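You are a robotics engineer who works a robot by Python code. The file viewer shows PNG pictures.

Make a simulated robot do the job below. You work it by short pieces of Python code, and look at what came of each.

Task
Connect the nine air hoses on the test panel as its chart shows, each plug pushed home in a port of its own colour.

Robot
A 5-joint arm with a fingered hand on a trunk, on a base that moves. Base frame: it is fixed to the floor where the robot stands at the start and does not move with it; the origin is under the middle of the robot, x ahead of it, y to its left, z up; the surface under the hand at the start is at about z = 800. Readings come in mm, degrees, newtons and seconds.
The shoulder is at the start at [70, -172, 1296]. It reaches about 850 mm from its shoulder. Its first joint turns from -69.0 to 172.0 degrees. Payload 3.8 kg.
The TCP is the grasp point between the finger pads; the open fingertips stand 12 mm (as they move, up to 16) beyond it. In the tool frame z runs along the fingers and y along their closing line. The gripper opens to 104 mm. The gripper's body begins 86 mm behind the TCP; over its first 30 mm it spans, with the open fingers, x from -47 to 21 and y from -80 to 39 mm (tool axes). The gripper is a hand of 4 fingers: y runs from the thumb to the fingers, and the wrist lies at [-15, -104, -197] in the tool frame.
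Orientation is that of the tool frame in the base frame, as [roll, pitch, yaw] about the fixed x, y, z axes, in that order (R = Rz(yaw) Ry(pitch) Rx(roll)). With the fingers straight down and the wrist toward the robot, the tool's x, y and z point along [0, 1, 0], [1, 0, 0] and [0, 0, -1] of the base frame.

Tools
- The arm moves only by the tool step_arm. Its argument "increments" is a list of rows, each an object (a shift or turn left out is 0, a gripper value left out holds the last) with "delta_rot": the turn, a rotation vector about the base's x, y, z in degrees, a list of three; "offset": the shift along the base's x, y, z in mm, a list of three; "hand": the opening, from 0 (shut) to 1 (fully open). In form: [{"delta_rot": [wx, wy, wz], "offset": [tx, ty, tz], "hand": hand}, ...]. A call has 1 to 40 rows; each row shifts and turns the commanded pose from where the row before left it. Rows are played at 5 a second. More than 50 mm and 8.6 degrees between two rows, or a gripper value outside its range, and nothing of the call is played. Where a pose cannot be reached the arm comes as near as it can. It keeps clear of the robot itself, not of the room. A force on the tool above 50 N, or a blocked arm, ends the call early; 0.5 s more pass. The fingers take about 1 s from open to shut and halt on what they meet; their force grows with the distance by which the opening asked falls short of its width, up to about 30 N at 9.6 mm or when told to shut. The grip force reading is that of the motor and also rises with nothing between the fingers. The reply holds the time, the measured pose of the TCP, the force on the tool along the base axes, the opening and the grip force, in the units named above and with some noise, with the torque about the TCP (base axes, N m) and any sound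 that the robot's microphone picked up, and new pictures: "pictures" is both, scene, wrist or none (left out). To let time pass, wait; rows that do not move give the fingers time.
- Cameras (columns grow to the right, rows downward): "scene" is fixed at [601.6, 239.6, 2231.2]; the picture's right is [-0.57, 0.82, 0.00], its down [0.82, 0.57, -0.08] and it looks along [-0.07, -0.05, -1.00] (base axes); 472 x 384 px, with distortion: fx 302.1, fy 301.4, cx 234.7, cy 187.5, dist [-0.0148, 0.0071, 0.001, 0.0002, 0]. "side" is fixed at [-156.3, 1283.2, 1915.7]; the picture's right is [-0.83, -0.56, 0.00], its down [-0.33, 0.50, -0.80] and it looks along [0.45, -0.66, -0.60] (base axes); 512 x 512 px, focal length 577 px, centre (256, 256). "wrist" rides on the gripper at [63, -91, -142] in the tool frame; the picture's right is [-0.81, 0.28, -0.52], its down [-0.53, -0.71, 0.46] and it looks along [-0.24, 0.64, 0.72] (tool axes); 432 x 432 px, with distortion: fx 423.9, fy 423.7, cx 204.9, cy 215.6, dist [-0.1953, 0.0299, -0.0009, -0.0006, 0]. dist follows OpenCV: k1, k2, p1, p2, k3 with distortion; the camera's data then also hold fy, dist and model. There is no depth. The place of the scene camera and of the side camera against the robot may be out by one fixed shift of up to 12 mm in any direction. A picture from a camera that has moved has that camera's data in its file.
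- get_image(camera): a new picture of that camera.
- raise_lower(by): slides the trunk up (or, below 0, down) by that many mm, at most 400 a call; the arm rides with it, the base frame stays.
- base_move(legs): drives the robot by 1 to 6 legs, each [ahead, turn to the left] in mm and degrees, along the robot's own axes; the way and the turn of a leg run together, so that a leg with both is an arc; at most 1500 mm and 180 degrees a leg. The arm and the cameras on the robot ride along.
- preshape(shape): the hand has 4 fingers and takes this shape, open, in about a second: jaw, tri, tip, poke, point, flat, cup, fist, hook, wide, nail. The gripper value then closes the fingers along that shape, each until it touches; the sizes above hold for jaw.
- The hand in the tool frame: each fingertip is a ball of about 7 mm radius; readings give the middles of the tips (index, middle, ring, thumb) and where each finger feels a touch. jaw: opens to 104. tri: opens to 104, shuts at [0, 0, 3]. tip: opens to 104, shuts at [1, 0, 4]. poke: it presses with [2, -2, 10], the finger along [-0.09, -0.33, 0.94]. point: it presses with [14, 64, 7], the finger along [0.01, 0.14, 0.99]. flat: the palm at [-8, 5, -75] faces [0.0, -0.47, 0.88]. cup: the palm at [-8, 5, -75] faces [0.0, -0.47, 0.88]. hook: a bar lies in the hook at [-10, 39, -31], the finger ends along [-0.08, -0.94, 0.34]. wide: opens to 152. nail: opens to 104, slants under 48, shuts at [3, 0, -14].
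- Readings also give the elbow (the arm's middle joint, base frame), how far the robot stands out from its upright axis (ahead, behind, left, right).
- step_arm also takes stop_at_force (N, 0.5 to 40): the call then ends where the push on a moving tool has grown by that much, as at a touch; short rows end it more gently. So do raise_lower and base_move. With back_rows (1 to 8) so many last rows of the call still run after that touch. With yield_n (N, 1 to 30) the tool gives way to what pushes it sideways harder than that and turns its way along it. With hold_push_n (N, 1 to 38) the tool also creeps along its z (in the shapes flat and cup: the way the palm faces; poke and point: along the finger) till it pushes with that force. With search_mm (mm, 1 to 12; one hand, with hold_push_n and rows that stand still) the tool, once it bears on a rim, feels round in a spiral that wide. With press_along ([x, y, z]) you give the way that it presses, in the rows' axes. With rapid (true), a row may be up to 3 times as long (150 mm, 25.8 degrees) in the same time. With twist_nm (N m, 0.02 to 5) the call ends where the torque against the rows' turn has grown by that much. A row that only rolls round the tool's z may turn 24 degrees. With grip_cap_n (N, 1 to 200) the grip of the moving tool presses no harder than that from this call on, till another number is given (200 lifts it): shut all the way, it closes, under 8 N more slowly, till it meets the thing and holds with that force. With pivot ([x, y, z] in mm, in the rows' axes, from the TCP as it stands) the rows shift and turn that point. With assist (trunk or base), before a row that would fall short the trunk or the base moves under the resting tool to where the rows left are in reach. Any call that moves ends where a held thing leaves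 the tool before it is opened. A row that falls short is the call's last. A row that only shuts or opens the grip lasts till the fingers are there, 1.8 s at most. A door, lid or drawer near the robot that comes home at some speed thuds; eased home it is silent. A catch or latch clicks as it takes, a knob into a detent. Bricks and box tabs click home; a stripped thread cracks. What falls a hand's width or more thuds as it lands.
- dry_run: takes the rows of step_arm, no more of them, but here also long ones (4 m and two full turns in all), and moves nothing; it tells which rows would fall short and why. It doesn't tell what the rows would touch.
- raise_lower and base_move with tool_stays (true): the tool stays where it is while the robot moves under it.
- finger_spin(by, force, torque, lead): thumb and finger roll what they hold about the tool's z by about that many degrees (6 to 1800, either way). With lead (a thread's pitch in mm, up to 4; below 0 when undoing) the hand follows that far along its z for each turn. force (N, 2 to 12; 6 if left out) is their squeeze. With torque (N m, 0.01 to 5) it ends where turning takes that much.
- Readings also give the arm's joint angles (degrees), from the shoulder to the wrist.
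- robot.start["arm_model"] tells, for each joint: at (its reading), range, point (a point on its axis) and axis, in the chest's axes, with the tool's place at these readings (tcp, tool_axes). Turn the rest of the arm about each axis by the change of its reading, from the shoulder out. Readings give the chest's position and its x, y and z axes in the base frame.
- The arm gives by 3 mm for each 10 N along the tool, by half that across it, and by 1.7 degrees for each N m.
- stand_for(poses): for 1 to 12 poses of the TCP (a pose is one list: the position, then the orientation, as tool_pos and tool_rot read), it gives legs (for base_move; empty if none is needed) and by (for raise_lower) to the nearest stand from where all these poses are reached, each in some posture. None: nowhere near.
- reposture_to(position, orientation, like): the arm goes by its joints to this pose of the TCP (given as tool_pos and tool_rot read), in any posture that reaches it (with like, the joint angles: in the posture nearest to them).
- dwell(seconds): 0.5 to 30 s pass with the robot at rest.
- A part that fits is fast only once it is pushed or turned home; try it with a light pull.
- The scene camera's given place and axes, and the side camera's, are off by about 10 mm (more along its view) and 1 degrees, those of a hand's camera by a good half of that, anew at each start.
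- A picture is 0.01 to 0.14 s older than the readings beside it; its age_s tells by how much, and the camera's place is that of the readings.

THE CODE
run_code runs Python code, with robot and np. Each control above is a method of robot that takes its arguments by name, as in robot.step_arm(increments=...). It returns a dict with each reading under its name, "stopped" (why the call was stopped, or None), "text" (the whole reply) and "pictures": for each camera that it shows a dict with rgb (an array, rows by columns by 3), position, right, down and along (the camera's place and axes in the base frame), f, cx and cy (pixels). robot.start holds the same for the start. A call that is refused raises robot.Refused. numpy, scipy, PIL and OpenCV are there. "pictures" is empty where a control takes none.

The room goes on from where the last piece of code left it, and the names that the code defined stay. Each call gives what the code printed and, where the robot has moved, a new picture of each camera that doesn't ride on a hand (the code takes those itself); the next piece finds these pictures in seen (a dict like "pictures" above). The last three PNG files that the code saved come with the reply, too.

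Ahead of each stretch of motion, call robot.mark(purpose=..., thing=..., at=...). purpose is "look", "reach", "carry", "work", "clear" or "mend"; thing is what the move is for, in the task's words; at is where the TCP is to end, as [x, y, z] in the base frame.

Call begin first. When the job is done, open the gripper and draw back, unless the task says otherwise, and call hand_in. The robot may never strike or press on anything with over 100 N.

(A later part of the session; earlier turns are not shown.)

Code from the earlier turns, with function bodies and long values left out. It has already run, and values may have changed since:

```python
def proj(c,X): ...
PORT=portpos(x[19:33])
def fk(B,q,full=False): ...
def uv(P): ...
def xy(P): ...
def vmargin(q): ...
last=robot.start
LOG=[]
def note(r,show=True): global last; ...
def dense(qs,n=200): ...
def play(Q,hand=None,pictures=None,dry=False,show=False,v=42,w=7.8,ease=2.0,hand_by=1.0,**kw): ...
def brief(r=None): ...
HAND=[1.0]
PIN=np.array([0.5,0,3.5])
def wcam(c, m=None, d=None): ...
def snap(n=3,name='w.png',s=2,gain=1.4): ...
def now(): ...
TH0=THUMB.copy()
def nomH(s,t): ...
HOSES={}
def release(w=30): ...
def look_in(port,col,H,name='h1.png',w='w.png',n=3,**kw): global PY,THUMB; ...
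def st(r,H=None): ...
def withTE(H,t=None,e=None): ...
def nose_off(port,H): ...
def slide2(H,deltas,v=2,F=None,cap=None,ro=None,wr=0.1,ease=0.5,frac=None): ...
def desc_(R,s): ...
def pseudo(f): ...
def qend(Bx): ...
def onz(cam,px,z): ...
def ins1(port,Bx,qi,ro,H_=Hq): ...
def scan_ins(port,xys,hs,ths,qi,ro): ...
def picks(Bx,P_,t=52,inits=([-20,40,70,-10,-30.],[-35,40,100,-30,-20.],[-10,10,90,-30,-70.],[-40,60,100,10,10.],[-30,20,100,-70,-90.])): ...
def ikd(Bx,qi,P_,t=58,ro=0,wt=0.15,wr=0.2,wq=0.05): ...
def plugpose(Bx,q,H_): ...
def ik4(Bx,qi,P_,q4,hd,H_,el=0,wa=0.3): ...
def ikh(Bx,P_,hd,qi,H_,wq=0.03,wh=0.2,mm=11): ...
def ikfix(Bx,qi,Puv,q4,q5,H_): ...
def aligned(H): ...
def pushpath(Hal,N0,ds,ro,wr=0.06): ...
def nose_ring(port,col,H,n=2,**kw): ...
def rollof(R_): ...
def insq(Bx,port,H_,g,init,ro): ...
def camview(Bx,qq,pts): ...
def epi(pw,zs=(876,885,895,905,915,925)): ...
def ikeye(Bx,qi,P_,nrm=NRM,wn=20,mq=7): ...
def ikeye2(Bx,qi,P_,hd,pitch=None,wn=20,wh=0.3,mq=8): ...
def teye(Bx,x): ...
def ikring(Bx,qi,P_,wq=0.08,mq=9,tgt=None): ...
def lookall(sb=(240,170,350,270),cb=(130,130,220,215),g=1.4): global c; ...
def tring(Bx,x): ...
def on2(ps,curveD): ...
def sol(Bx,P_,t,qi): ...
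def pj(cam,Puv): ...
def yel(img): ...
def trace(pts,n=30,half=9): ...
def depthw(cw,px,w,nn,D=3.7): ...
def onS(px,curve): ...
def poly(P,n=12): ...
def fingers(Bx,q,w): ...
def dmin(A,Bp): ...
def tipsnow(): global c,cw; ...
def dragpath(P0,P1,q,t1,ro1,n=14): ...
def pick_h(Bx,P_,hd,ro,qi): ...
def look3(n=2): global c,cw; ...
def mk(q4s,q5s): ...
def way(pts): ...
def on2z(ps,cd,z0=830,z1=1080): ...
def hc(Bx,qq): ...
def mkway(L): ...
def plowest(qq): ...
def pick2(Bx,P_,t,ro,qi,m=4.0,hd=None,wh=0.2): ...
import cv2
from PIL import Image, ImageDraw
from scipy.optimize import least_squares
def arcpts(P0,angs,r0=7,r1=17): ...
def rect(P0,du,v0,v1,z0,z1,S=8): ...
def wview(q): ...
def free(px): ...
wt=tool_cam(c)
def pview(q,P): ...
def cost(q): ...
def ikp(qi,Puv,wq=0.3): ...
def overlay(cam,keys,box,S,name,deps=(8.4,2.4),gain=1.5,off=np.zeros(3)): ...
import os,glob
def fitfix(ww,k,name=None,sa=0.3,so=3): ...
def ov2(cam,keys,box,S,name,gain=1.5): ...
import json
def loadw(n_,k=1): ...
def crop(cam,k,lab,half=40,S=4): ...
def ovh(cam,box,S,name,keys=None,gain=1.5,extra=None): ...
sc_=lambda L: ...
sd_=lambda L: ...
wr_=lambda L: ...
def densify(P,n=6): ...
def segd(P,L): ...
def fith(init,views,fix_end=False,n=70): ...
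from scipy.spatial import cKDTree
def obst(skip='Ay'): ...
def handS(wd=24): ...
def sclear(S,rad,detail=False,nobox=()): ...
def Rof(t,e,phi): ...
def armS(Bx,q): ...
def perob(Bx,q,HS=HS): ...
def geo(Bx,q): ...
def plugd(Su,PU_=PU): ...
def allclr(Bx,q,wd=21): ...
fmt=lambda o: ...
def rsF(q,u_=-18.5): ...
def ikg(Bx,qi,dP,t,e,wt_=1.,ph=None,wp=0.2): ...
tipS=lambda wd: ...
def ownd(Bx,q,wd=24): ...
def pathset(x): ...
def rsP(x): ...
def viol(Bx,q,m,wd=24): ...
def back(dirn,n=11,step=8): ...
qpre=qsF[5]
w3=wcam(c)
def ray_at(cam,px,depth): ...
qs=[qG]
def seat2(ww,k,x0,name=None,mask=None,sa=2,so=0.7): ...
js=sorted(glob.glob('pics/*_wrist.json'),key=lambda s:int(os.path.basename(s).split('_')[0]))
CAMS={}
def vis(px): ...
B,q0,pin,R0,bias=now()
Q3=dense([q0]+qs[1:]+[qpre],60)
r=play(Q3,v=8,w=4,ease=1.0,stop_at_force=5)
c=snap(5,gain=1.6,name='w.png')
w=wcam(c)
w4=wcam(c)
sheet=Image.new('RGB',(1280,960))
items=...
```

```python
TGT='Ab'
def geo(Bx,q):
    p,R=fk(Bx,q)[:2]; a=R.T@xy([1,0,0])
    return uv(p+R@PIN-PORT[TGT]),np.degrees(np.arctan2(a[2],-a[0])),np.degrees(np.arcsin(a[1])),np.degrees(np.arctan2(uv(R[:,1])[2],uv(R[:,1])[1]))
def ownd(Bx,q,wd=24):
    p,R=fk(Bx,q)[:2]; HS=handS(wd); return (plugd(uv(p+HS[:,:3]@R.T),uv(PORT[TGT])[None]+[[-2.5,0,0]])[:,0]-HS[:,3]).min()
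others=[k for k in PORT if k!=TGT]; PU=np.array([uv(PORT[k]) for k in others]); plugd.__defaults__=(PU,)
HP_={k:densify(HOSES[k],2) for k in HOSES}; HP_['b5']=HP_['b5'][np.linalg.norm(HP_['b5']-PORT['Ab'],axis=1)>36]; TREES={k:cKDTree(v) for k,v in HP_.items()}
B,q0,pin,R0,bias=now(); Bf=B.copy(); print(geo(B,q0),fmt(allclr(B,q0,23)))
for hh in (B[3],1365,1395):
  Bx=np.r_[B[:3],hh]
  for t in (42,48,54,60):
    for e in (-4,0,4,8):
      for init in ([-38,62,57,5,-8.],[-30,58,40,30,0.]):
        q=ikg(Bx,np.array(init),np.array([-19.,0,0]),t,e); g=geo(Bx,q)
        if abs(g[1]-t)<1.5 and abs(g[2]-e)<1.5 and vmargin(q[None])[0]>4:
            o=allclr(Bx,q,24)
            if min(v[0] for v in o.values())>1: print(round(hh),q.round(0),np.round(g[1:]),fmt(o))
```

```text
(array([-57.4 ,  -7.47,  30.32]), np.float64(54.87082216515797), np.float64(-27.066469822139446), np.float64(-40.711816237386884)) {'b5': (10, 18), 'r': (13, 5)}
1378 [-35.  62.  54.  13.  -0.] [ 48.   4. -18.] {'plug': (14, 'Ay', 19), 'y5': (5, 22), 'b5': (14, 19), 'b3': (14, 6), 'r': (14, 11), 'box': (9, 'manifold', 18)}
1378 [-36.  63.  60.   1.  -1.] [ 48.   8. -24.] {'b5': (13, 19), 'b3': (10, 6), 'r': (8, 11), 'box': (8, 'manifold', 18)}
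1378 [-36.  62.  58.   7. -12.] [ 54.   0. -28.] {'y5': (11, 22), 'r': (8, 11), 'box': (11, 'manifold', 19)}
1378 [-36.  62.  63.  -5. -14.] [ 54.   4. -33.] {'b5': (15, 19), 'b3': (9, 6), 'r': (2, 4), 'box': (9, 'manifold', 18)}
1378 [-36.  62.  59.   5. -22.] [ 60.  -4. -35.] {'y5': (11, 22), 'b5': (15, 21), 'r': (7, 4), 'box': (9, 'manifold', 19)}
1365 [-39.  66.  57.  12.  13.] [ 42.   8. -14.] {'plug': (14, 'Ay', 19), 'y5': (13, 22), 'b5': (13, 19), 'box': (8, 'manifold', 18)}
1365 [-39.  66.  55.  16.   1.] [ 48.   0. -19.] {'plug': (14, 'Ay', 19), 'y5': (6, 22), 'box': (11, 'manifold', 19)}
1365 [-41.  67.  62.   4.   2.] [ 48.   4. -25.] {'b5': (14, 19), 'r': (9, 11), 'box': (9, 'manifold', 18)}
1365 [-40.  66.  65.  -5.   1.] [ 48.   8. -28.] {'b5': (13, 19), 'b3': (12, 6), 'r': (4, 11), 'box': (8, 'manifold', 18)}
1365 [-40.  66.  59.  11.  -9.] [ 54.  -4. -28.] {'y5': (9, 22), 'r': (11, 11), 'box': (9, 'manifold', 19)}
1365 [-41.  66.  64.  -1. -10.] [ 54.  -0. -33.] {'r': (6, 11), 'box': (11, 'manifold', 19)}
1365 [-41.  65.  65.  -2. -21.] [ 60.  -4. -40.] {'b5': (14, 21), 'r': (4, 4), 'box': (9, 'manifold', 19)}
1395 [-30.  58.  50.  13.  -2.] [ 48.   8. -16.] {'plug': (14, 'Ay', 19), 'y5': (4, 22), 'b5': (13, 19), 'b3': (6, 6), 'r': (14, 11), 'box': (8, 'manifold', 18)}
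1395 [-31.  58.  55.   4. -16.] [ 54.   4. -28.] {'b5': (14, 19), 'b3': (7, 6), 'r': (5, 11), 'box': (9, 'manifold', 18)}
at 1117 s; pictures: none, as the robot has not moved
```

```python
qG=ikg(Bf,np.array([-36,62,57,8,-6.]),np.array([-20.,0.5,-0.3]),51,3); print(qG.round(1),geo(Bf,qG),fmt(allclr(Bf,qG,24)))
qE=ikg(Bf,qG,np.array([-16.,0.5,0]),51,3); print(qE.round(1),geo(Bf,qE),fmt(allclr(Bf,qE,12)))
qs=[qG]
for dP in ([-22,2,9],[-27,3,19],[-39,0,28]):
    pred=qs[-1]+(q0-qs[-1])/(5-len(qs))
    def rs(q): return np.r_[(geo(Bf,q)[0]-dP)/1.2,(q-pred)/3,np.array(viol(Bf,q,9))*0.6]
    qs.append(least_squares(rs,pred).x)
Q2=dense([q0]+qs[::-1],60)
for q in list(Q2[::5])+[Q2[-1]]: g=geo(Bf,q); print(q.round(0),g[0].round(0),np.round(g[1:]),fmt(allclr(Bf,q,23)),round(ownd(Bf,q,23)))
```

```text
[-36.5  62.6  58.8   5.4  -6.3] (array([-20. ,   0.5,  -0.3]), np.float64(50.98172825400697), np.float64(2.9956362101538785), np.float64(-25.147218592076417)) {'y5': (15, 22), 'b5': (13, 19), 'b3': (12, 6), 'r': (7, 11), 'box': (11, 'manifold', 18)}
[-35.1  62.1  56.    9.1  -5.8] (array([-16. ,   0.5,   0. ]), np.float64(51.03326021418921), np.float64(3.0079498280928436), np.float64(-22.699934609368885)) {'y5': (9, 22), 'b5': (12, 20), 'b3': (12, 6), 'r': (10, 11), 'box': (7, 'manifold', 18)}
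[-63.  82.  64.  21.  -6.] [-57.  -7.  30.] [ 55. -27. -41.] {'b5': (10, 18), 'r': (13, 5)} 26
[-60.  80.  63.  21.  -9.] [-52.  -6.  31.] [ 57. -26. -41.] {'y5': (13, 6), 'b5': (12, 18), 'r': (13, 5)} 22
[-58.  78.  63.  21. -11.] [-47.  -5.  32.] [ 59. -25. -40.] {'y5': (9, 6), 'b5': (14, 18), 'r': (12, 5)} 19
[-56.  76.  62.  21. -13.] [-42.  -3.  31.] [ 60. -23. -39.] {'y5': (5, 6), 'r': (10, 5)} 16
[-53.  75.  61.  21. -13.] [-39.  -1.  30.] [ 59. -21. -37.] {'y5': (-2, 6), 'r': (7, 5)} 15
[-51.  73.  60.  20. -12.] [-36.   1.  27.] [ 58. -19. -35.] {'y5': (-9, 6), 'r': (5, 5)} 13
[-48.  71.  60.  19. -11.] [-32.   1.  24.] [ 57. -15. -32.] {'y5': (-13, 6), 'r': (4, 5)} 10
[-46.  69.  59.  17.  -9.] [-29.   1.  20.] [ 55. -11. -29.] {'y5': (-8, 6), 'b5': (15, 18), 'r': (5, 5)} 7
[-43.  68.  59.  15.  -8.] [-26.   3.  16.] [ 54.  -8. -27.] {'y5': (-1, 6), 'r': (6, 5)} 7
[-42.  67.  60.  12.  -7.] [-24.   2.  13.] [ 53.  -5. -27.] {'y5': (4, 6), 'r': (10, 5), 'box': (14, 'manifold', 19)} 5
[-40.  65.  60.   9.  -6.] [-22.   2.   9.] [ 52.  -2. -26.] {'y5': (11, 6), 'r': (9, 1), 'box': (13, 'manifold', 19)} 5
[-38.  64.  59.   7.  -6.] [-21.   1.   4.] [ 51.   1. -26.] {'b5': (15, 19), 'r': (10, 11), 'box': (12, 'manifold', 18)} 4
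[-37.  63.  59.   5.  -6.] [-20.   0.  -0.] [ 51.   3. -25.] {'y5': (15, 22), 'b5': (13, 19), 'b3': (12, 6), 'r': (7, 11), 'box': (11, 'manifold', 18)} 3
at 1117 s; pictures: none, as the robot has not moved
```

```python
print('camera',uv(w4['position']).round(0))
for XY,wd_ in (((150,355),30),((70,350),42),((20,290),52),((0,150),62),((60,10),66),((215,20),64),((180,130),58),((150,220),56),((100,400),56),((20,690),60)):
    px=wr_([XY])[0]; r2=((px-[205,216])**2).sum()/424**2
    print(XY,uv(ray_at(w4,px,3306/wd_*(1-0.4*r2))).round(0))
def viol2(q,m):
    o=allclr(Bf,q,23); return [max(0,m-o['plug'][0]),max(0,m-o['box'][0]),max(0,3-ownd(Bf,q,23))]+[max(0,m-o[k][0]) for k in ('y5','b5','b3','y2','r')]+[max(0,3-vmargin(q[None])[0])]
def rsP(x):
    W=np.vstack([q0,x.reshape(-1,5),qG]); Qd=np.vstack([np.linspace(W[i],W[i+1],3,endpoint=False) for i in range(len(W)-1)])[1:]
    return np.r_[np.concatenate([viol2(q,7) for q in Qd])*0.6,np.diff(W,2,axis=0).ravel()/1.5,np.diff(W,axis=0).ravel()/6]
bestp=None
for bump in ([0,0,0,0,0],[0,0,6,-8,6],[0,0,3,-4,10],[0,0,5,-10,0]):
    s_=np.linspace(0,1,7)[1:-1,None]; x0=(q0+(qG-q0)*s_+np.sin(np.pi*s_)*np.array(bump)).ravel()
    o=least_squares(rsP,x0,max_nfev=25); print(bump,round(o.cost,1))
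    if bestp is None or o.cost<bestp[0]: bestp=(o.cost,o.x)
Q2=dense([q0]+list(bestp[1].reshape(-1,5))+[qG],60)
for q in list(Q2[::5])+[Q2[-1]]: g=geo(Bf,q); p,R=fk(Bf,q)[:2]; print(q.round(0),g[0].round(0),np.round(g[1:]),'cam',uv(p+R@wt['position']).round(0),fmt(allclr(Bf,q,23)),round(ownd(Bf,q,23)))
```

```text
camera [ 585.  -25. 1035.]
(150, 355) [617.   6. 933.]
(70, 350) [608. -10. 960.]
(20, 290) [599. -16. 972.]
(0, 150) [589. -18. 981.]
(60, 10) [581. -15. 985.]
(215, 20) [581.  -7. 986.]
(180, 130) [588.  -7. 980.]
(150, 220) [594.  -8. 978.]
(100, 400) [605. -12. 980.]
(20, 690) [620. -21. 990.]
[0, 0, 0, 0, 0] 5.7
[0, 0, 6, -8, 6] 5.7
[0, 0, 3, -4, 10] 5.7
[0, 0, 5, -10, 0] 5.7
[-63.  82.  64.  21.  -6.] [-57.  -7.  30.] [ 55. -27. -41.] cam [ 586.  -25. 1034.] {'b5': (10, 18), 'r': (13, 5)} 26
[-61.  79.  65.  20.  -5.] [-68. -10.  21.] [ 53. -25. -38.] cam [ 571.  -26. 1022.] {'y5': (7, 6), 'b5': (8, 18)} 33
[-60.  77.  66.  18.  -5.] [-73. -12.  15.] [ 51. -23. -36.] cam [ 561.  -26. 1013.] {'y5': (7, 6), 'b5': (8, 19)} 35
[-58.  75.  66.  17.  -4.] [-72. -14.  11.] [ 50. -20. -35.] cam [ 555.  -25. 1005.] {'y5': (8, 6), 'b5': (7, 19)} 34
[-56.  74.  66.  15.  -4.] [-68. -12.   8.] [ 50. -17. -33.] cam [552. -20. 998.] {'y5': (7, 7), 'b5': (6, 19), 'r': (14, 5)} 29
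[-53.  72.  65.  14.  -4.] [-63.  -7.   8.] [ 50. -14. -32.] cam [552. -14. 992.] {'y5': (6, 7), 'b5': (7, 19), 'r': (10, 5)} 23
[-51.  71.  65.  12.  -4.] [-56.  -4.   7.] [ 50. -12. -30.] cam [553.  -8. 986.] {'y5': (7, 6), 'b5': (7, 19), 'r': (7, 5)} 17
[-48.  69.  64.  11.  -4.] [-49.  -2.   6.] [ 50.  -9. -29.] cam [554.  -3. 981.] {'y5': (8, 6), 'b5': (10, 18), 'r': (7, 5)} 11
[-46.  68.  63.  10.  -5.] [-43.  -1.   6.] [ 51.  -6. -28.] cam [555.   2. 975.] {'y5': (10, 6), 'b5': (9, 18), 'r': (8, 5)} 7
[-43.  67.  62.   9.  -5.] [-36.  -0.   5.] [ 51.  -4. -27.] cam [557.   6. 970.] {'y5': (13, 6), 'b5': (9, 18), 'r': (11, 11)} 5
[-41.  65.  61.   7.  -5.] [-30.  -0.   4.] [ 51.  -1. -27.] cam [559.  11. 964.] {'b5': (10, 18), 'r': (10, 11)} 3
[-39.  64.  60.   6.  -6.] [-24.   0.   2.] [ 51.   1. -26.] cam [561.  16. 958.] {'b5': (12, 19), 'r': (9, 11)} 4
[-37.  63.  59.   5.  -6.] [-20.   0.  -0.] [ 51.   3. -25.] cam [562.  20. 953.] {'y5': (15, 22), 'b5': (13, 19), 'b3': (12, 6), 'r': (7, 11), 'box': (11, 'manifold', 18)} 3
at 1117 s; pictures: none, as the robot has not moved
```

```python
TH='blue hose plug (valve A UP), nudged partly out by my finger'
robot.mark(purpose='mend',thing=TH,at=list(map(float,np.round(fk(Bf,qG)[0],0))))
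r=play(Q2,v=9,w=4,ease=1.0,stop_at_force=3.5); brief()
B,q0,pin,R0,bias=now(); print(geo(B,q0),bias)
c=snap(4,gain=1.6,name='w.png'); w=wcam(c)
for d0 in (5,7,9): fA=seat2(w,'Ab',[d0,0.3,0,0,0],'h1.png',TH0+[-4,14])
fY=seat2(w,'Ay',[9,0.3,0,0,0],'h2.png',TH0+[200,200])
print('plug centre in tool',((fA['X']-c['p'])@c['R']).round(1),'axis',(fA['a']@c['R']).round(2))
```

```text
t 1120.7 tcp uv [721.5  75.  873.3] B [  -0.6  267.6   51.8 1378. ] q [-36.9  62.9  58.9   5.7  -5.9] F uv [-0.2  0.5 -0.7] w 22.5 gf 0.0 bias [ 0.3 -0.7  0.4] [-0.   0.1 -0. ] stopped None
(array([-20.23,   0.81,   0.52]), np.float64(50.84748066754935), np.float64(2.7380225467346944), np.float64(-25.000390591767008)) [ 0.21 -0.45  0.27]
Ab (array([ 6.1, -0.2,  0. , -0.8,  2.4]), array([1.1, 0.3, 0.5, 0.7, 0.8]), 77, 77, 0.27)
Ab (array([ 6.4, -0.2,  0. , -1.4,  2.6]), array([1.1, 0.3, 0.5, 0.5, 1. ]), 78, 78, 0.28)
Ab (array([ 6.2, -0.2,  0. , -1.5,  2.4]), array([1.1, 0.3, 0.5, 0.6, 1.1]), 78, 78, 0.3)
Ay (array([ 8. ,  0.4,  0.8,  0.2, -2.7]), array([1.1, 0.1, 0.6, 0.4, 0.8]), 77, 77, 0.21)
plug centre in tool [-1.7  0.2  7.8] axis [-0.65  0.01  0.76]
at 1121 s; pictures: scene, side, w.png, h1.png, h2.png
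```

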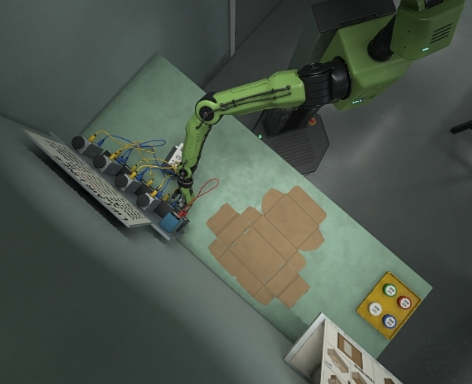

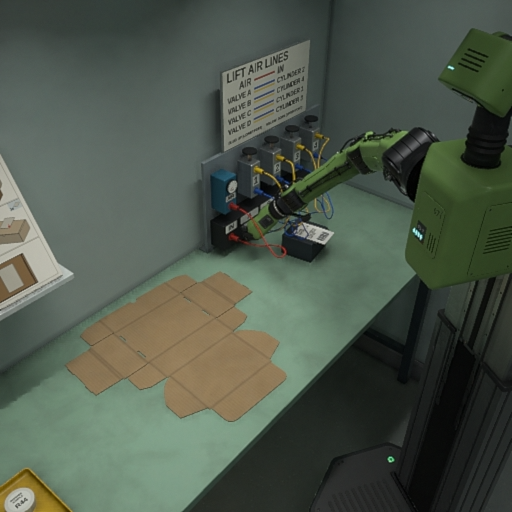

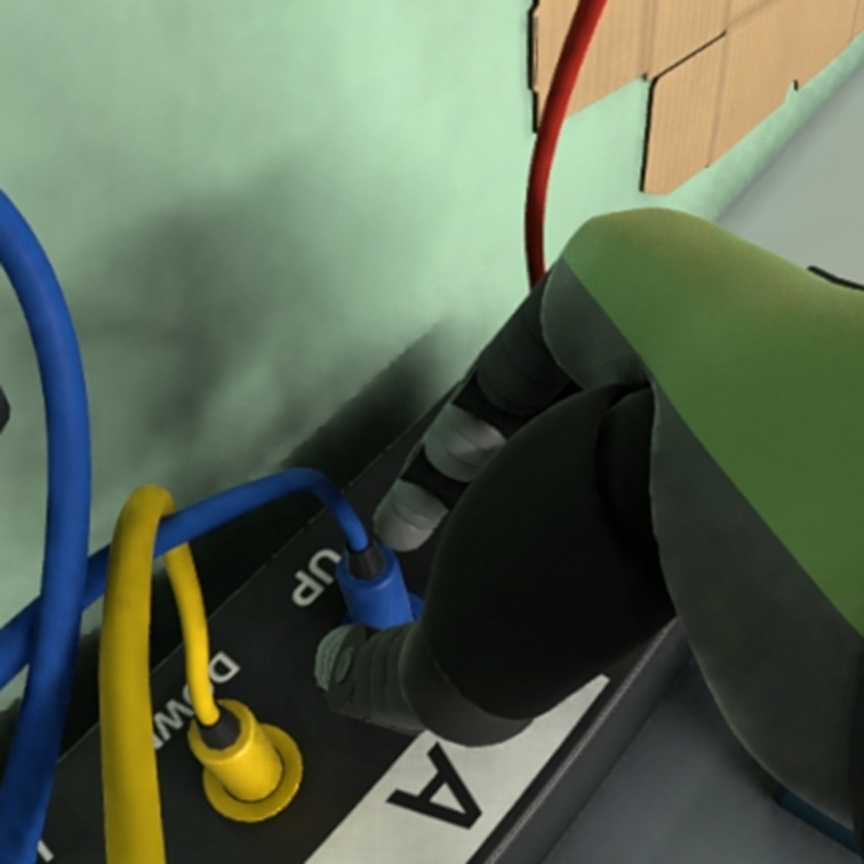

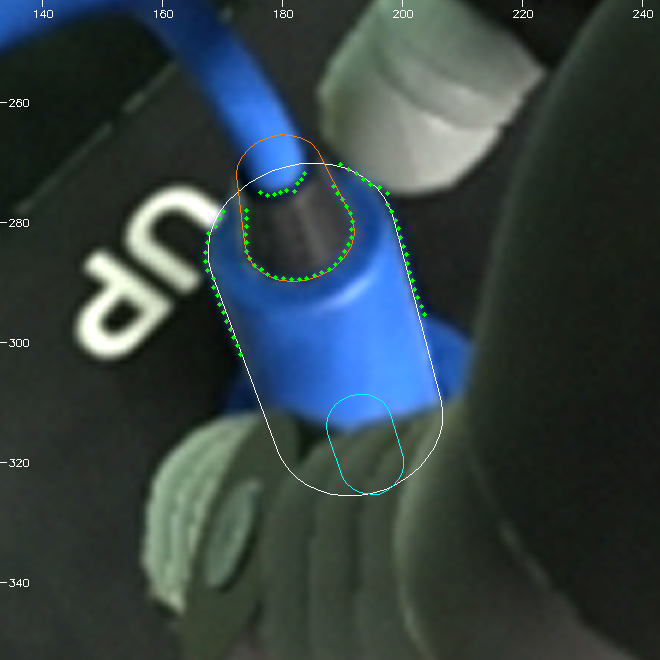

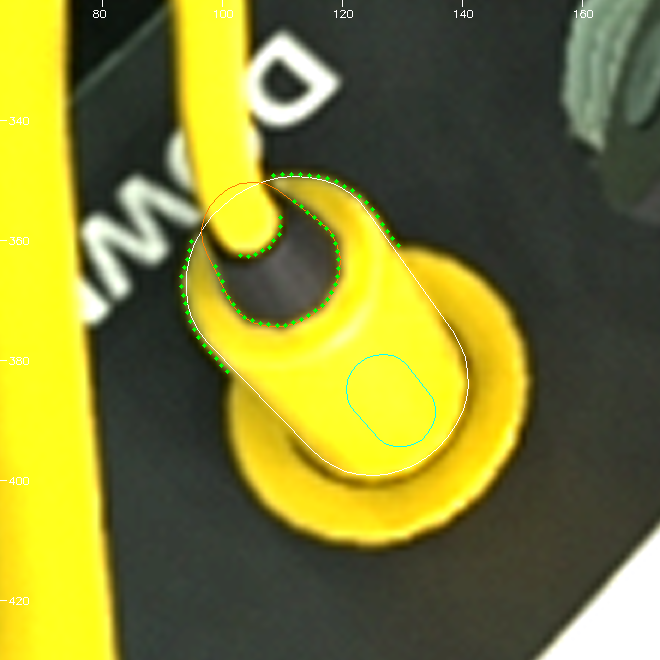

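```python
robot.mark(purpose='mend',thing=TH,at=list(map(float,np.round(fk(Bf,qE)[0],0))))
r=note(robot.step_arm(increments=[{'hand':0.0}],grip_cap_n=14),False); HAND[0]=0.0; CAP=14; brief(); print('heard',r.get('heard'))
H=nomH(-1,50); H['X']=(fA['X']-c['p'])@c['R']; H=withTE(H,50,2); st(r,H)
H=look_in('Ab','b',H,sx=2,st=4,se=4,dts=(0,),rng=2.0,n=4) or H
Hal,N0=aligned(H)
Qp=pushpath(Hal,N0,[(2,0,0.2),(5,0,.5),(8,0,.9)],desc_(now()[3],-1)[2],wr=0.02)
```

```text
t 1122.2 tcp uv [721.6  75.3 873.5] B [  -0.8  267.6   51.8 1378. ] q [-36.8  62.9  58.9   5.8  -6. ] F uv [0. 0. 1.] w 10.5 gf 6.2 bias [ 0.1 -1.5  0.3] [-0.1  0.2 -0.2] stopped None
heard None
t 1122.2 F [0.0, 0.0, 1.0] w 10.5 gf 6.2 tips [0.8, 10.9, 4.4] [-0.7, -12.5, 2.2] touch [[1.2, 7.3, 4.9], None, None, [2.3, -6.7, 4.6]] z 871.1 [2.2 0.7]
in hand [-1.74 -0.21 10.25 50.44  2.78] sd [0.42 0.5  0.86 0.82 0.86] 58 60 0.3
rings {}
plug centre from the tips middle: along 6.5, outward 3.0; tips apart 23.6 w 10.5 gf 6.2 [[1.2, 7.3, 4.9], None, None, [2.3, -6.7, 4.6]]
   e from the tips -1.8
nose-port uv [ 8.1 -0.5 -0.9] axis off deg [0.2 0.3]
[732.  74. 869.] hd -0 el 0 roll -24 q [-36.  63.  58.   7.  -6.] [-11, 112, 3] {'manifold_hand': 19} [2.  0.1 0.4]
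[735.  74. 870.] hd -0 el 0 roll -22 q [-35.  62.  55.  10.  -5.] [-14, 111, 5] {'manifold_hand': 16} [ 5.  -0.1  0.8]
[738.  74. 870.] hd -0 el 0 roll -19 q [-34.  62.  53.  14.  -5.] [-17, 109, 1] {'manifold_hand': 13} [ 8.  -0.3  1.3]
at 1122 s; pictures: scene, side, w.png, h1.png
```

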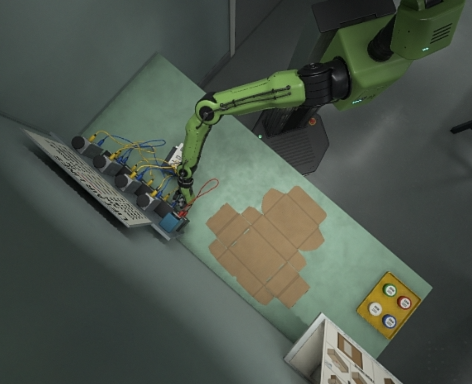

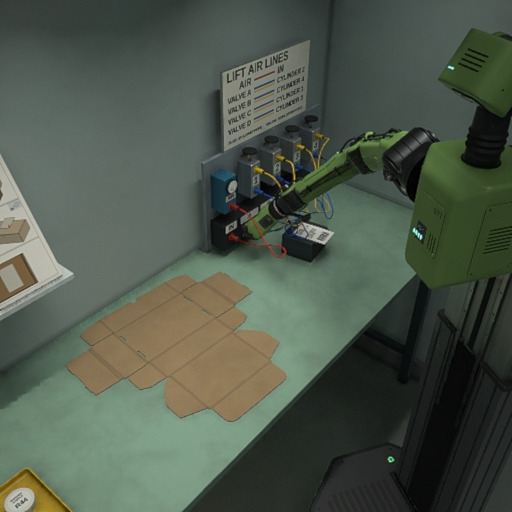

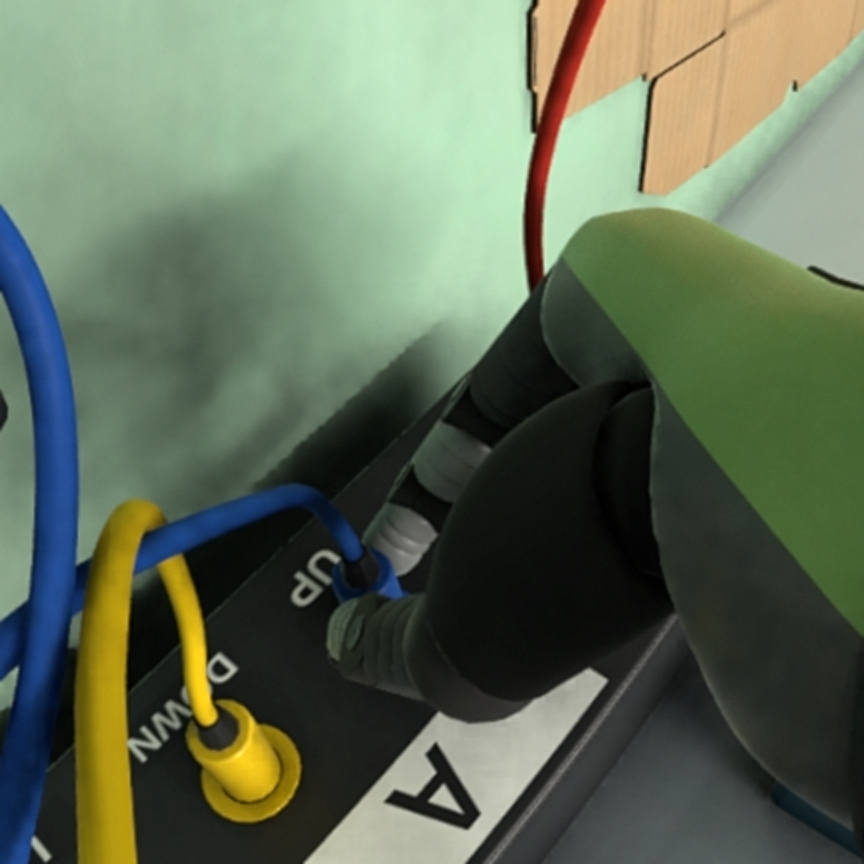

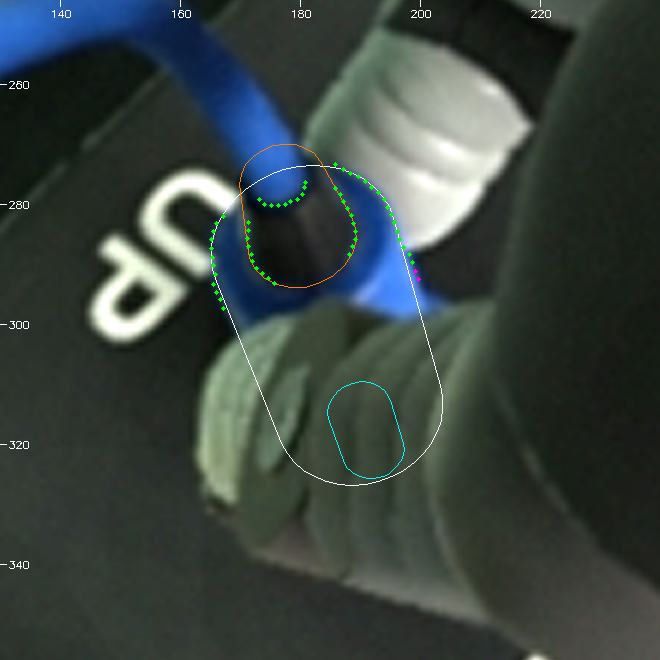

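```python
Qp=pushpath(Hal,N0,[(2,0,0.2),(5,0,.5)],desc_(now()[3],-1)[2],wr=0.02)
r=play(Qp,v=2.4,ease=.5,stop_at_force=11,grip_cap_n=20); brief(); print('heard',r.get('heard')); st(r,H); print(nose_off('Ab',H))
Fu=uv(last['ft_force'])[0]
if last['gripper_width']>6:
    r=slide2(H,[(-(3.5-Fu)/2.2,0,-0.3)],v=4,wr=0.02,frac=(0,)); print(nose_off('Ab',H))
c=snap(4,gain=1.6,name='w.png'); w=wcam(c)
fA=seat2(w,'Ab',[8.5,0,0,0,0],'h1.png',TH0); fY=seat2(w,'Ay',[9,0.3,0,0,0],None,TH0+[200,200])
```

```text
[732.  74. 869.] hd -0 el 0 roll -24 q [-36.  63.  58.   7.  -6.] [-11, 112, 3] {'manifold_hand': 19} [2.  0.1 0.4]
[735.  74. 870.] hd -0 el 0 roll -22 q [-35.  62.  55.  10.  -5.] [-14, 111, 5] {'manifold_hand': 16} [ 5.  -0.1  0.8]
t 1123.3 tcp uv [722.6  74.4 874.2] B [  -1.9  267.7   51.8 1379.2] q [-35.2  62.   56.1   9.4  -5.2] F uv [-9.7  1.5  0.8] w 9.7 gf 20.2 bias [-0.2 -1.8  1.5] [ 0.  -0.   0.1] stopped None
heard None
t 1123.3 F [-9.5, 2.4, 0.8] w 9.7 gf 20.2 tips [1.3, 10.0, 4.3] [0.3, -10.1, 2.3] touch [[0.6, 6.1, 5.5], None, None, [1.0, -6.9, 3.0]] z 871.3 [0.6 0.9]
[10.12 -1.26 -0.79]
t 1124.1 tcp uv [721.7  77.1 873.7] B [   0.9  268.4   51.9 1379.4] q [-37.   63.   59.5   4.5  -6. ] F uv [2.2 1.3 0. ] w 7.8 gf 20.0 bias [-1.1  0.3 -1. ] [ 0. -0. -0.] stopped None
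   heard None
t 1124.1 F [2.3, 1.1, 0.0] w 7.8 gf 20.0 tips [1.3, 10.0, 4.3] [-0.5, -11.4, 1.9] touch [[1.5, 7.1, 5.2], None, None, [0.7, -6.3, 3.0]] z 871.8 [1.2 0.7]
[ 9.65  0.57 -0.14]
Ab (array([ 7.9,  0.1, -0.1,  1.1,  1.4]), array([1.1, 0.3, 0.6, 0.7, 0.9]), 61, 61, 0.37)
Ay (array([ 9.3,  1.6,  1. , -0.9, -3.4]), array([1.1, 0.1, 0.6, 0.3, 0.8]), 77, 77, 0.22)
at 1124 s; pictures: scene, side, w.png, h1.png
```

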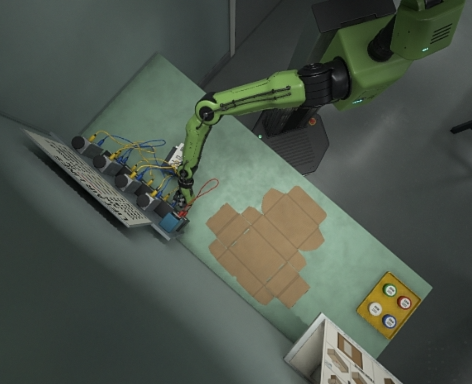

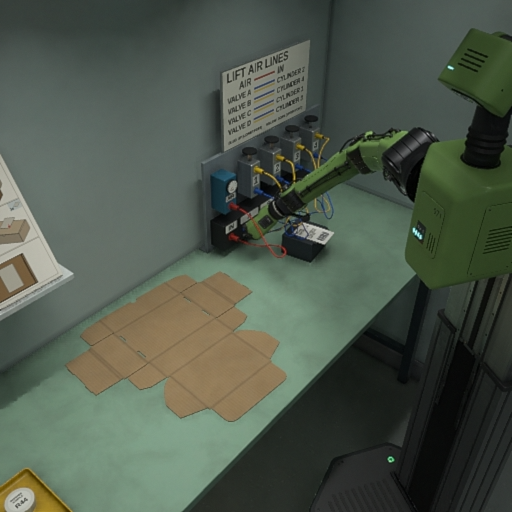

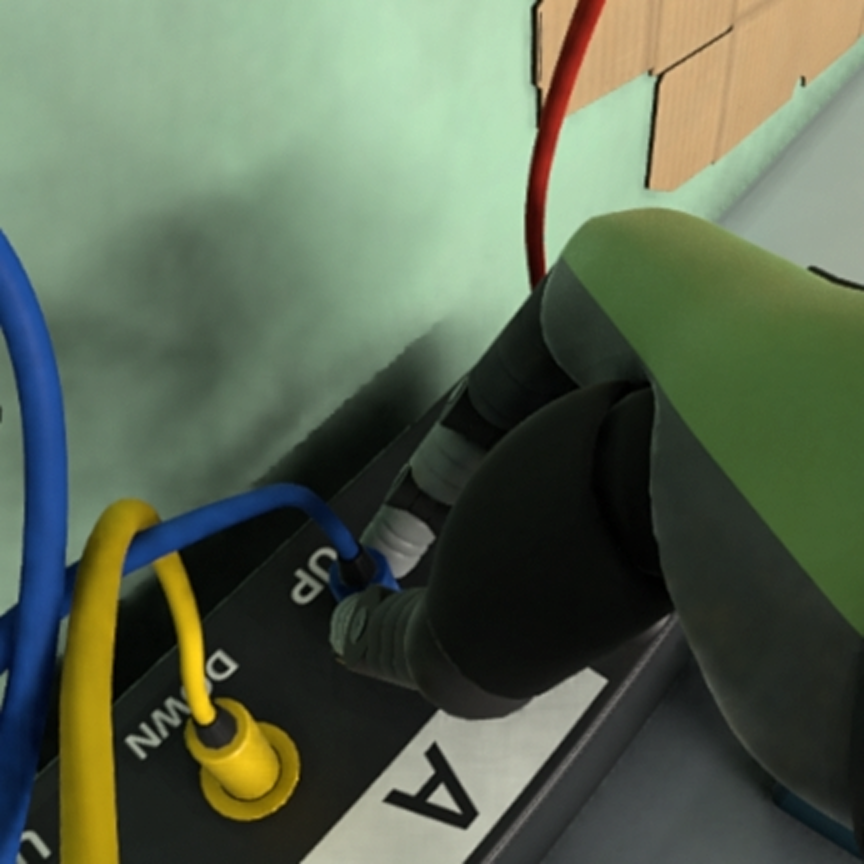

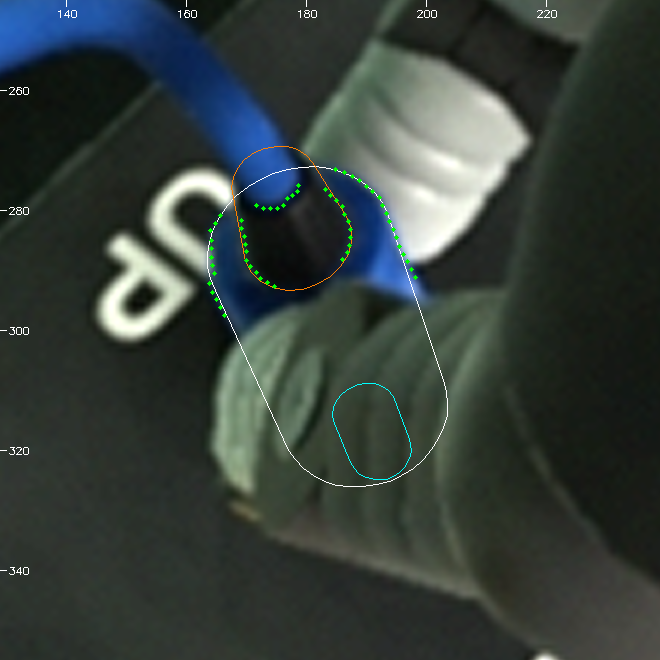

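```python
TH='blue hose plug (valve A UP)'
robot.mark(purpose='clear',thing=TH,at=list(map(float,np.round(fk(Bf,qG)[0]+[-15,0,100],0))))
release(22); brief()
c=snap(6,gain=1.6,name='w.png'); w=wcam(c)
fA=seat2(w,'Ab',[8.5,0,0,0,0],'h1.png',TH0+[-4,14]); fY=seat2(w,'Ay',[9,0.3,0,0,0],None,TH0+[200,200])
for k,f_ in (('Ab',fA),('Ay',fY)): print(k,(proj(w,f_['X']-13.3*f_['a'])-proj(w,PORT[k]+xy([-26.2,0,0]))).round(2))
B,q0,pin,R0,bias=now(); print(geo(B,q0))
for nm,q in (('here',q0),('Q55',Q2[55]),('Q50',Q2[50]),('Q45',Q2[45]),('Q40',Q2[40])):
    print(nm,geo(B,q)[0].round(0))
    for hh in np.arange(B[3],1487,15): Bx=np.r_[B[:3],hh]; print('   ',round(hh),fmt(allclr(Bx,q,23)),round(ownd(Bx,q,23)))
```

```text
t 1126.0 tcp uv [720.4  75.2 874.4] B [   0.4  268.1   51.8 1379.4] q [-37.1  63.   59.6   4.4  -5.9] F uv [ 0.6 -0.4  0.5] w 21.1 gf 0.0 bias [-1.4 -0.8  0. ] [ 0.  0. -0.] stopped None
Ab (array([ 7.7, -1. , -0.1,  4.5,  2.9]), array([1.1, 0.3, 0.5, 0.5, 0.8]), 77, 77, 0.23)
Ay (array([ 8.5,  0.9,  1. , -0.3, -3.5]), array([1.2, 0.1, 0.6, 0.3, 0.8]), 78, 78, 0.2)
Ab [-4.73  1.52]
Ay [4.78 1.26]
(array([-19.69,   1.22,   2.  ]), np.float64(50.766800495024164), np.float64(3.1055205298443105), np.float64(-25.618977043496468))
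here [-20.   1.   2.]
    1379 {'b5': (14, 19), 'b3': (14, 6), 'r': (8, 11), 'box': (10, 'manifold', 18)} 4
    1394 {'y5': (12, 6), 'r': (4, 1), 'box': (10, 'manifold', 18)} 6
    1409 {'y5': (3, 6), 'r': (-3, 5), 'box': (10, 'manifold', 18)} 16
    1424 {'y5': (1, 6), 'r': (-12, 5), 'box': (10, 'manifold', 18)} 29
    1439 {'plug': (6, 'AIR', 17), 'y5': (7, 6), 'r': (-4, 5), 'box': (10, 'manifold', 18)} 43
    1454 {'plug': (4, 'AIR', 17), 'r': (-5, 17), 'box': (15, 'manifold', 18)} 57
    1469 {'plug': (8, 'AIR', 15), 'r': (5, 11)} 72
    1484 {'r': (7, 11)} 87
Q55 [-23.   1.   3.]
    1379 {'b5': (13, 19), 'r': (10, 11), 'box': (14, 'manifold', 18)} 4
    1394 {'y5': (8, 6), 'r': (6, 1), 'box': (14, 'manifold', 18)} 6
    1409 {'y5': (-1, 6), 'r': (-5, 5), 'box': (14, 'manifold', 18)} 17
    1424 {'y5': (-2, 6), 'r': (-10, 5), 'box': (14, 'manifold', 18)} 30
    1439 {'plug': (10, 'AIR', 17), 'y5': (7, 6), 'r': (-2, 17), 'box': (14, 'manifold', 18)} 44
    1454 {'plug': (9, 'AIR', 17), 'r': (-3, 17)} 58
    1469 {'plug': (11, 'AIR', 15), 'r': (6, 11)} 73
    1484 {'r': (10, 11)} 88
Q50 [-28.   1.   5.]
    1379 {'y5': (15, 6), 'b5': (11, 18), 'r': (10, 1)} 3
    1394 {'y5': (3, 6), 'r': (3, 5)} 7
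    1409 {'y5': (-4, 6), 'r': (-7, 5)} 18
    1424 {'y5': (-1, 6), 'r': (-6, 5)} 31
    1439 {'y5': (9, 6), 'r': (-3, 17)} 46
    1454 {'plug': (12, 'AIR', 15), 'r': (0, 17)} 60
    1469 {'plug': (14, 'AIR', 15), 'r': (9, 11)} 75
    1484 {'r': (15, 11)} 89
Q45 [-35.   0.   7.]
    1379 {'y5': (11, 6), 'b5': (9, 18), 'r': (10, 1)} 5
    1394 {'y5': (0, 6), 'b5': (15, 18), 'r': (0, 5)} 9
    1409 {'y5': (-4, 6), 'r': (-7, 5)} 20
    1424 {'y5': (2, 6), 'r': (-2, 5)} 33
    1439 {'y5': (14, 6), 'r': (-3, 17)} 47
    1454 {'r': (4, 17)} 61
    1469 {'r': (13, 11)} 76
    1484 {} 91
Q40 [-41.  -0.   7.]
    1379 {'y5': (8, 6), 'b5': (10, 18), 'r': (7, 5)} 7
    1394 {'y5': (-1, 6), 'r': (-2, 5)} 12
    1409 {'y5': (-2, 6), 'r': (-4, 5)} 22
    1424 {'y5': (7, 6), 'r': (1, 17)} 35
    1439 {'r': (-1, 17)} 49
    1454 {'r': (8, 17)} 63
    1469 {'r': (14, 15)} 77
    1484 {} 92
at 1126 s; pictures: scene, side, w.png, h1.png
```

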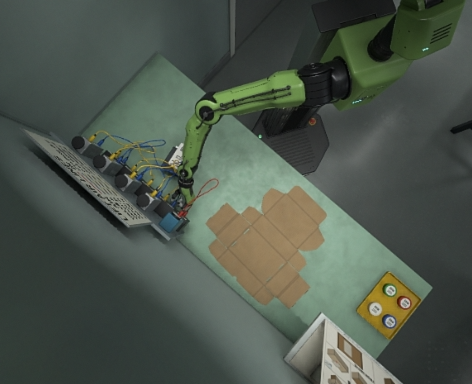

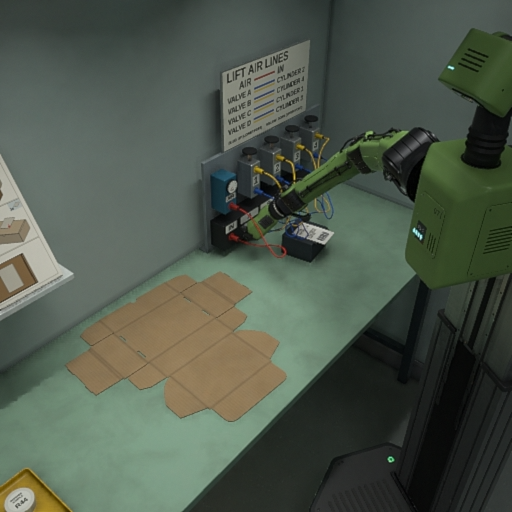

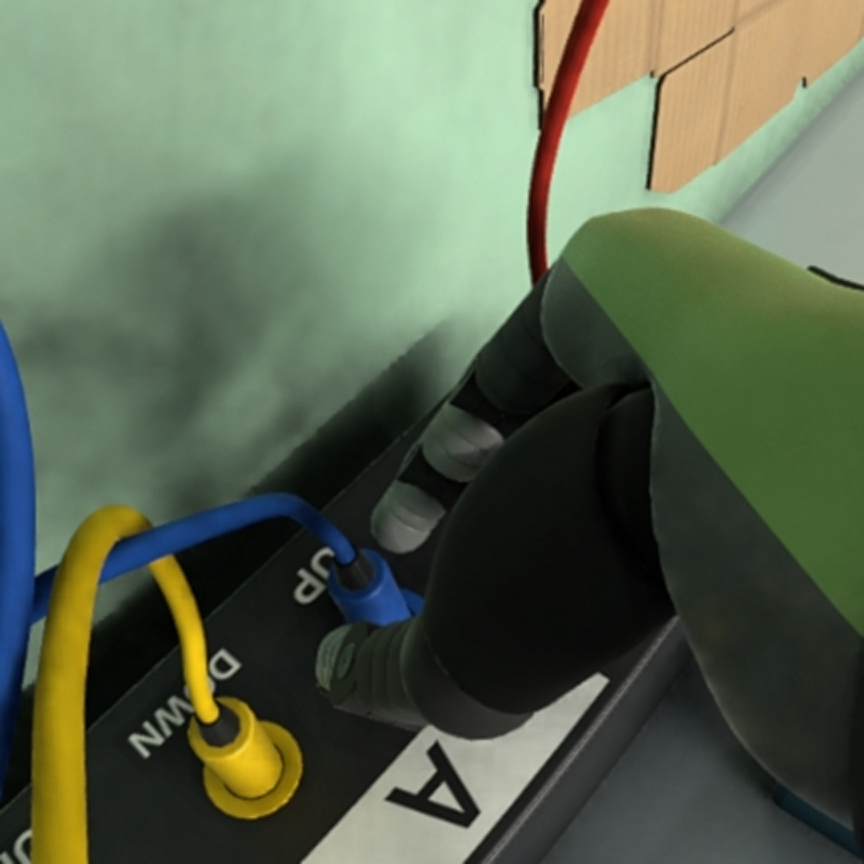

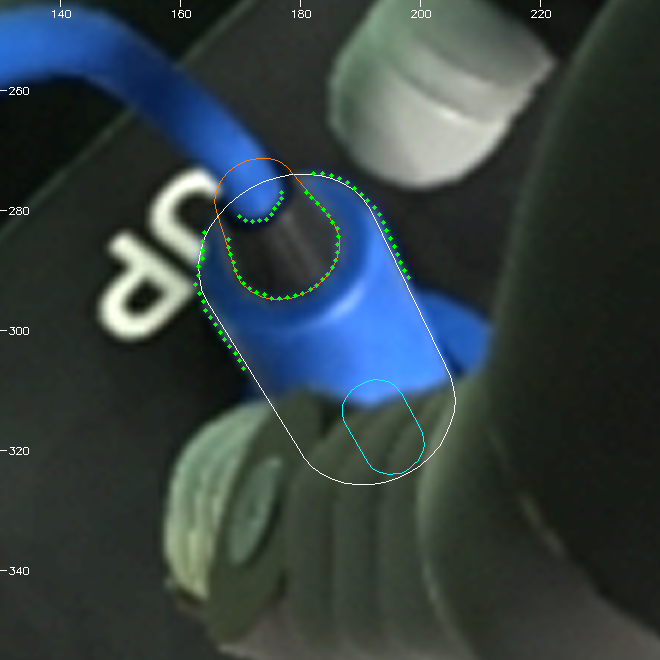

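```python
robot.mark(purpose='clear',thing=TH,at=list(map(float,np.round(fk(Bf,Q2[0])[0]+[0,0,105],0))))
Q3=np.vstack([q0[None],Q2[::-1][3:]])
r=play(Q3,v=10,w=4.5,ease=1.0,stop_at_force=3.5); brief()
c=snap(6,gain=1.6,name='w.png'); w=wcam(c); w5=w
overlay(w,['Ab','Ay'],(45,285,195,400),6,'w2.png',deps=(9.1,6.1),gain=1.8)
fA=seat2(w,'Ab',[8.5,0,0,0,0],None,TH0+[-4,14])
```

```text
t 1130.0 tcp uv [683.4  65.2 904.6] B [   0.   267.1   51.8 1380.3] q [-62.6  81.5  63.9  21.6  -6.5] F uv [ 0.7 -0.4 -0.1] w 20.8 gf 0.0 bias [-1.1 -0.6 -0.5] [ 0.   0.  -0.1] stopped None
Ab (array([ 8.4, -1.3, -0.8,  4.9,  0.9]), array([0.6, 0.4, 0.6, 0.6, 1.3]), 49, 49, 0.26)
at 1130 s; pictures: scene, side, w.png, w2.png
```

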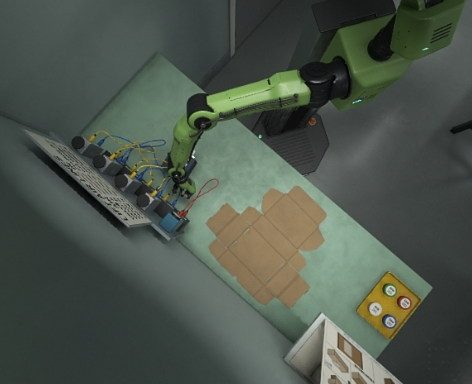

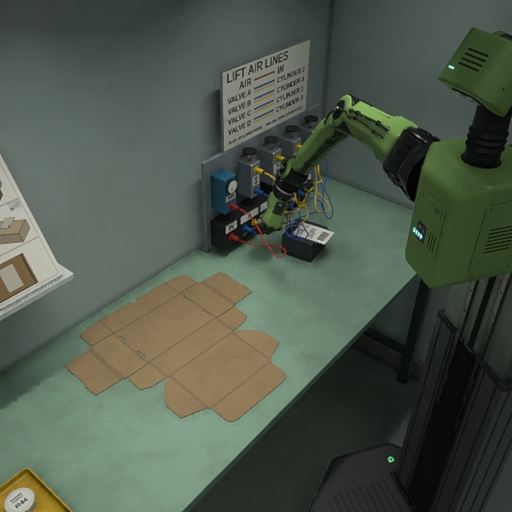

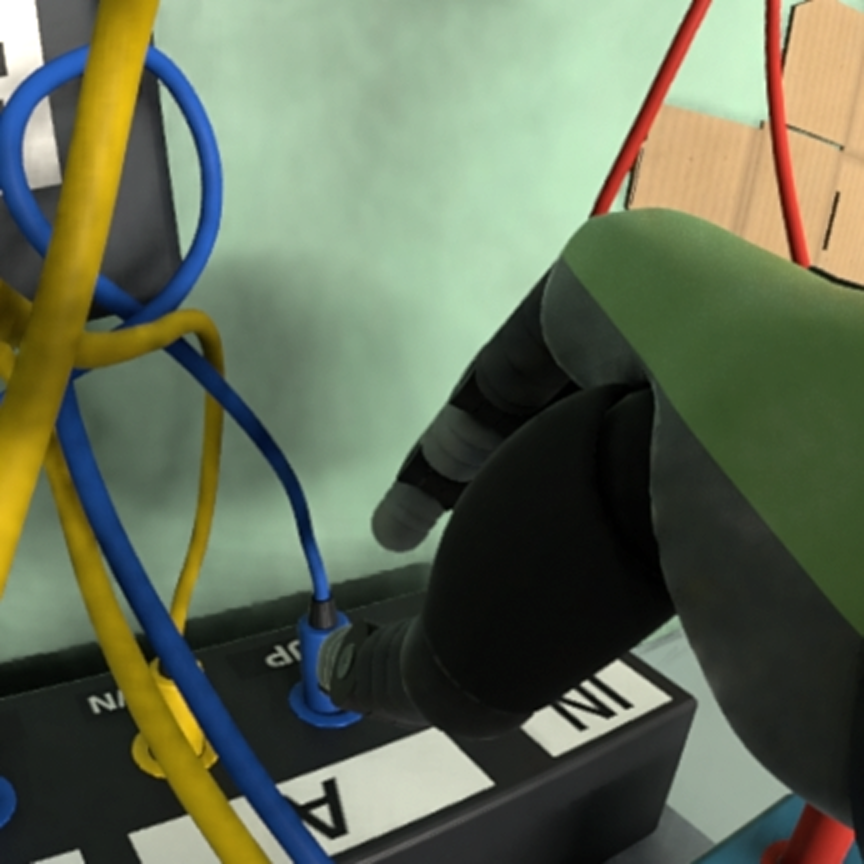

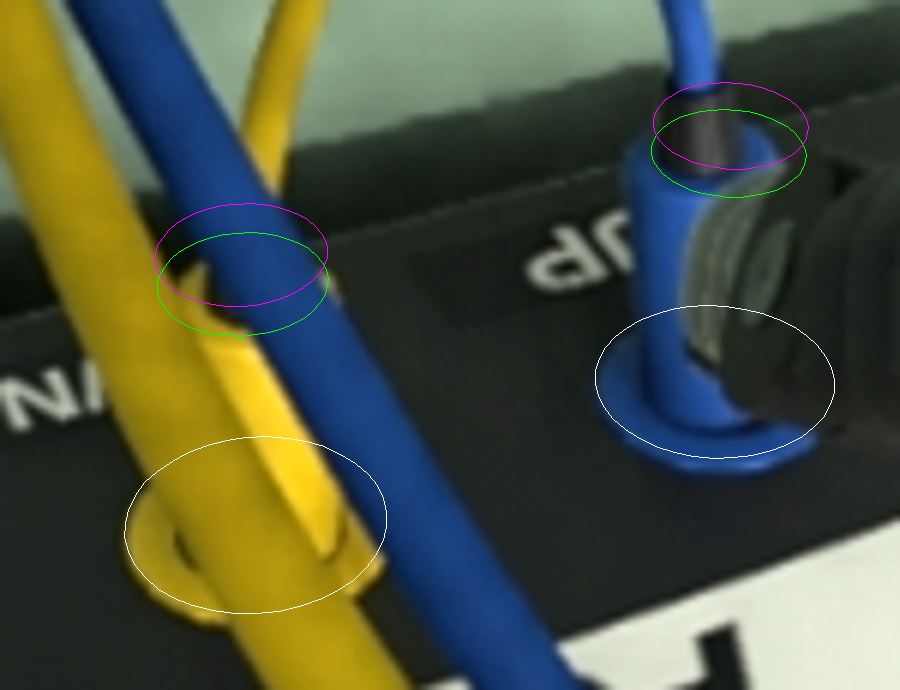

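```python
r=note(robot.dwell(seconds=8),False); brief(); print(r.get('heard'))
c=snap(6,gain=1.6,name='w.png'); w6=wcam(c)
def reg(imA,imB,box):
    x0,y0,x1,y1=box; A=cv2.cvtColor(imA.astype(np.float32),cv2.COLOR_RGB2GRAY); Bm=cv2.cvtColor(imB.astype(np.float32),cv2.COLOR_RGB2GRAY)
    T=A[y0:y1,x0:x1]; S=Bm[y0-18:y1+18,x0-18:x1+18]; m=cv2.matchTemplate(S,T,cv2.TM_CCOEFF_NORMED); j,i=np.unravel_index(m.argmax(),m.shape)
    sub=lambda a,b,c_:0.5*(a-c_)/(a-2*b+c_)
    return np.array([i-18+sub(*m[j,i-1:i+2]),j-18+sub(*m[j-1:j+2,i])]),m.max()
tiles=[]
for nm,ww in (('first',w3),('nudged',w4),('re-pressed',w5),('8 s later',w6)):
    s_,q_=reg(np.asarray(w3['rgb']),np.asarray(ww['rgb']),(126,313,148,332)); print(nm,s_.round(2),round(float(q_),2))
    M=np.float32([[7,0,-(128+s_[0])*7],[0,7,-(285+s_[1])*7]]); t_=cv2.warpAffine(np.clip(np.asarray(ww['rgb'])*2.2,0,255).astype(np.uint8),M,(315+60,560),flags=cv2.INTER_CUBIC)
    for y in range(0,560,35): t_[y,::6]=255
    for x in range(0,375,35): t_[::6,x]=255
    tiles.append(t_)
Image.fromarray(np.hstack(tiles)).save('a.png')
```

```text
t 1138.0 tcp uv [683.4  65.4 904.5] B [   0.2  267.3   51.8 1380.2] q [-62.6  81.5  63.9  21.6  -6.5] F uv [-1.2  0.2  0.6] w 20.8 gf 0.1 bias [-1.3 -0.6 -0.5] [ 0.   0.  -0.1] stopped None
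None
first [-0.  0.] 1.0
nudged [3.33 7.14] 0.96
re-pressed [2.36 5.99] 0.95
8 s later [2.2  6.19] 0.96
at 1138 s; pictures: scene, side, w.png, a.png
```

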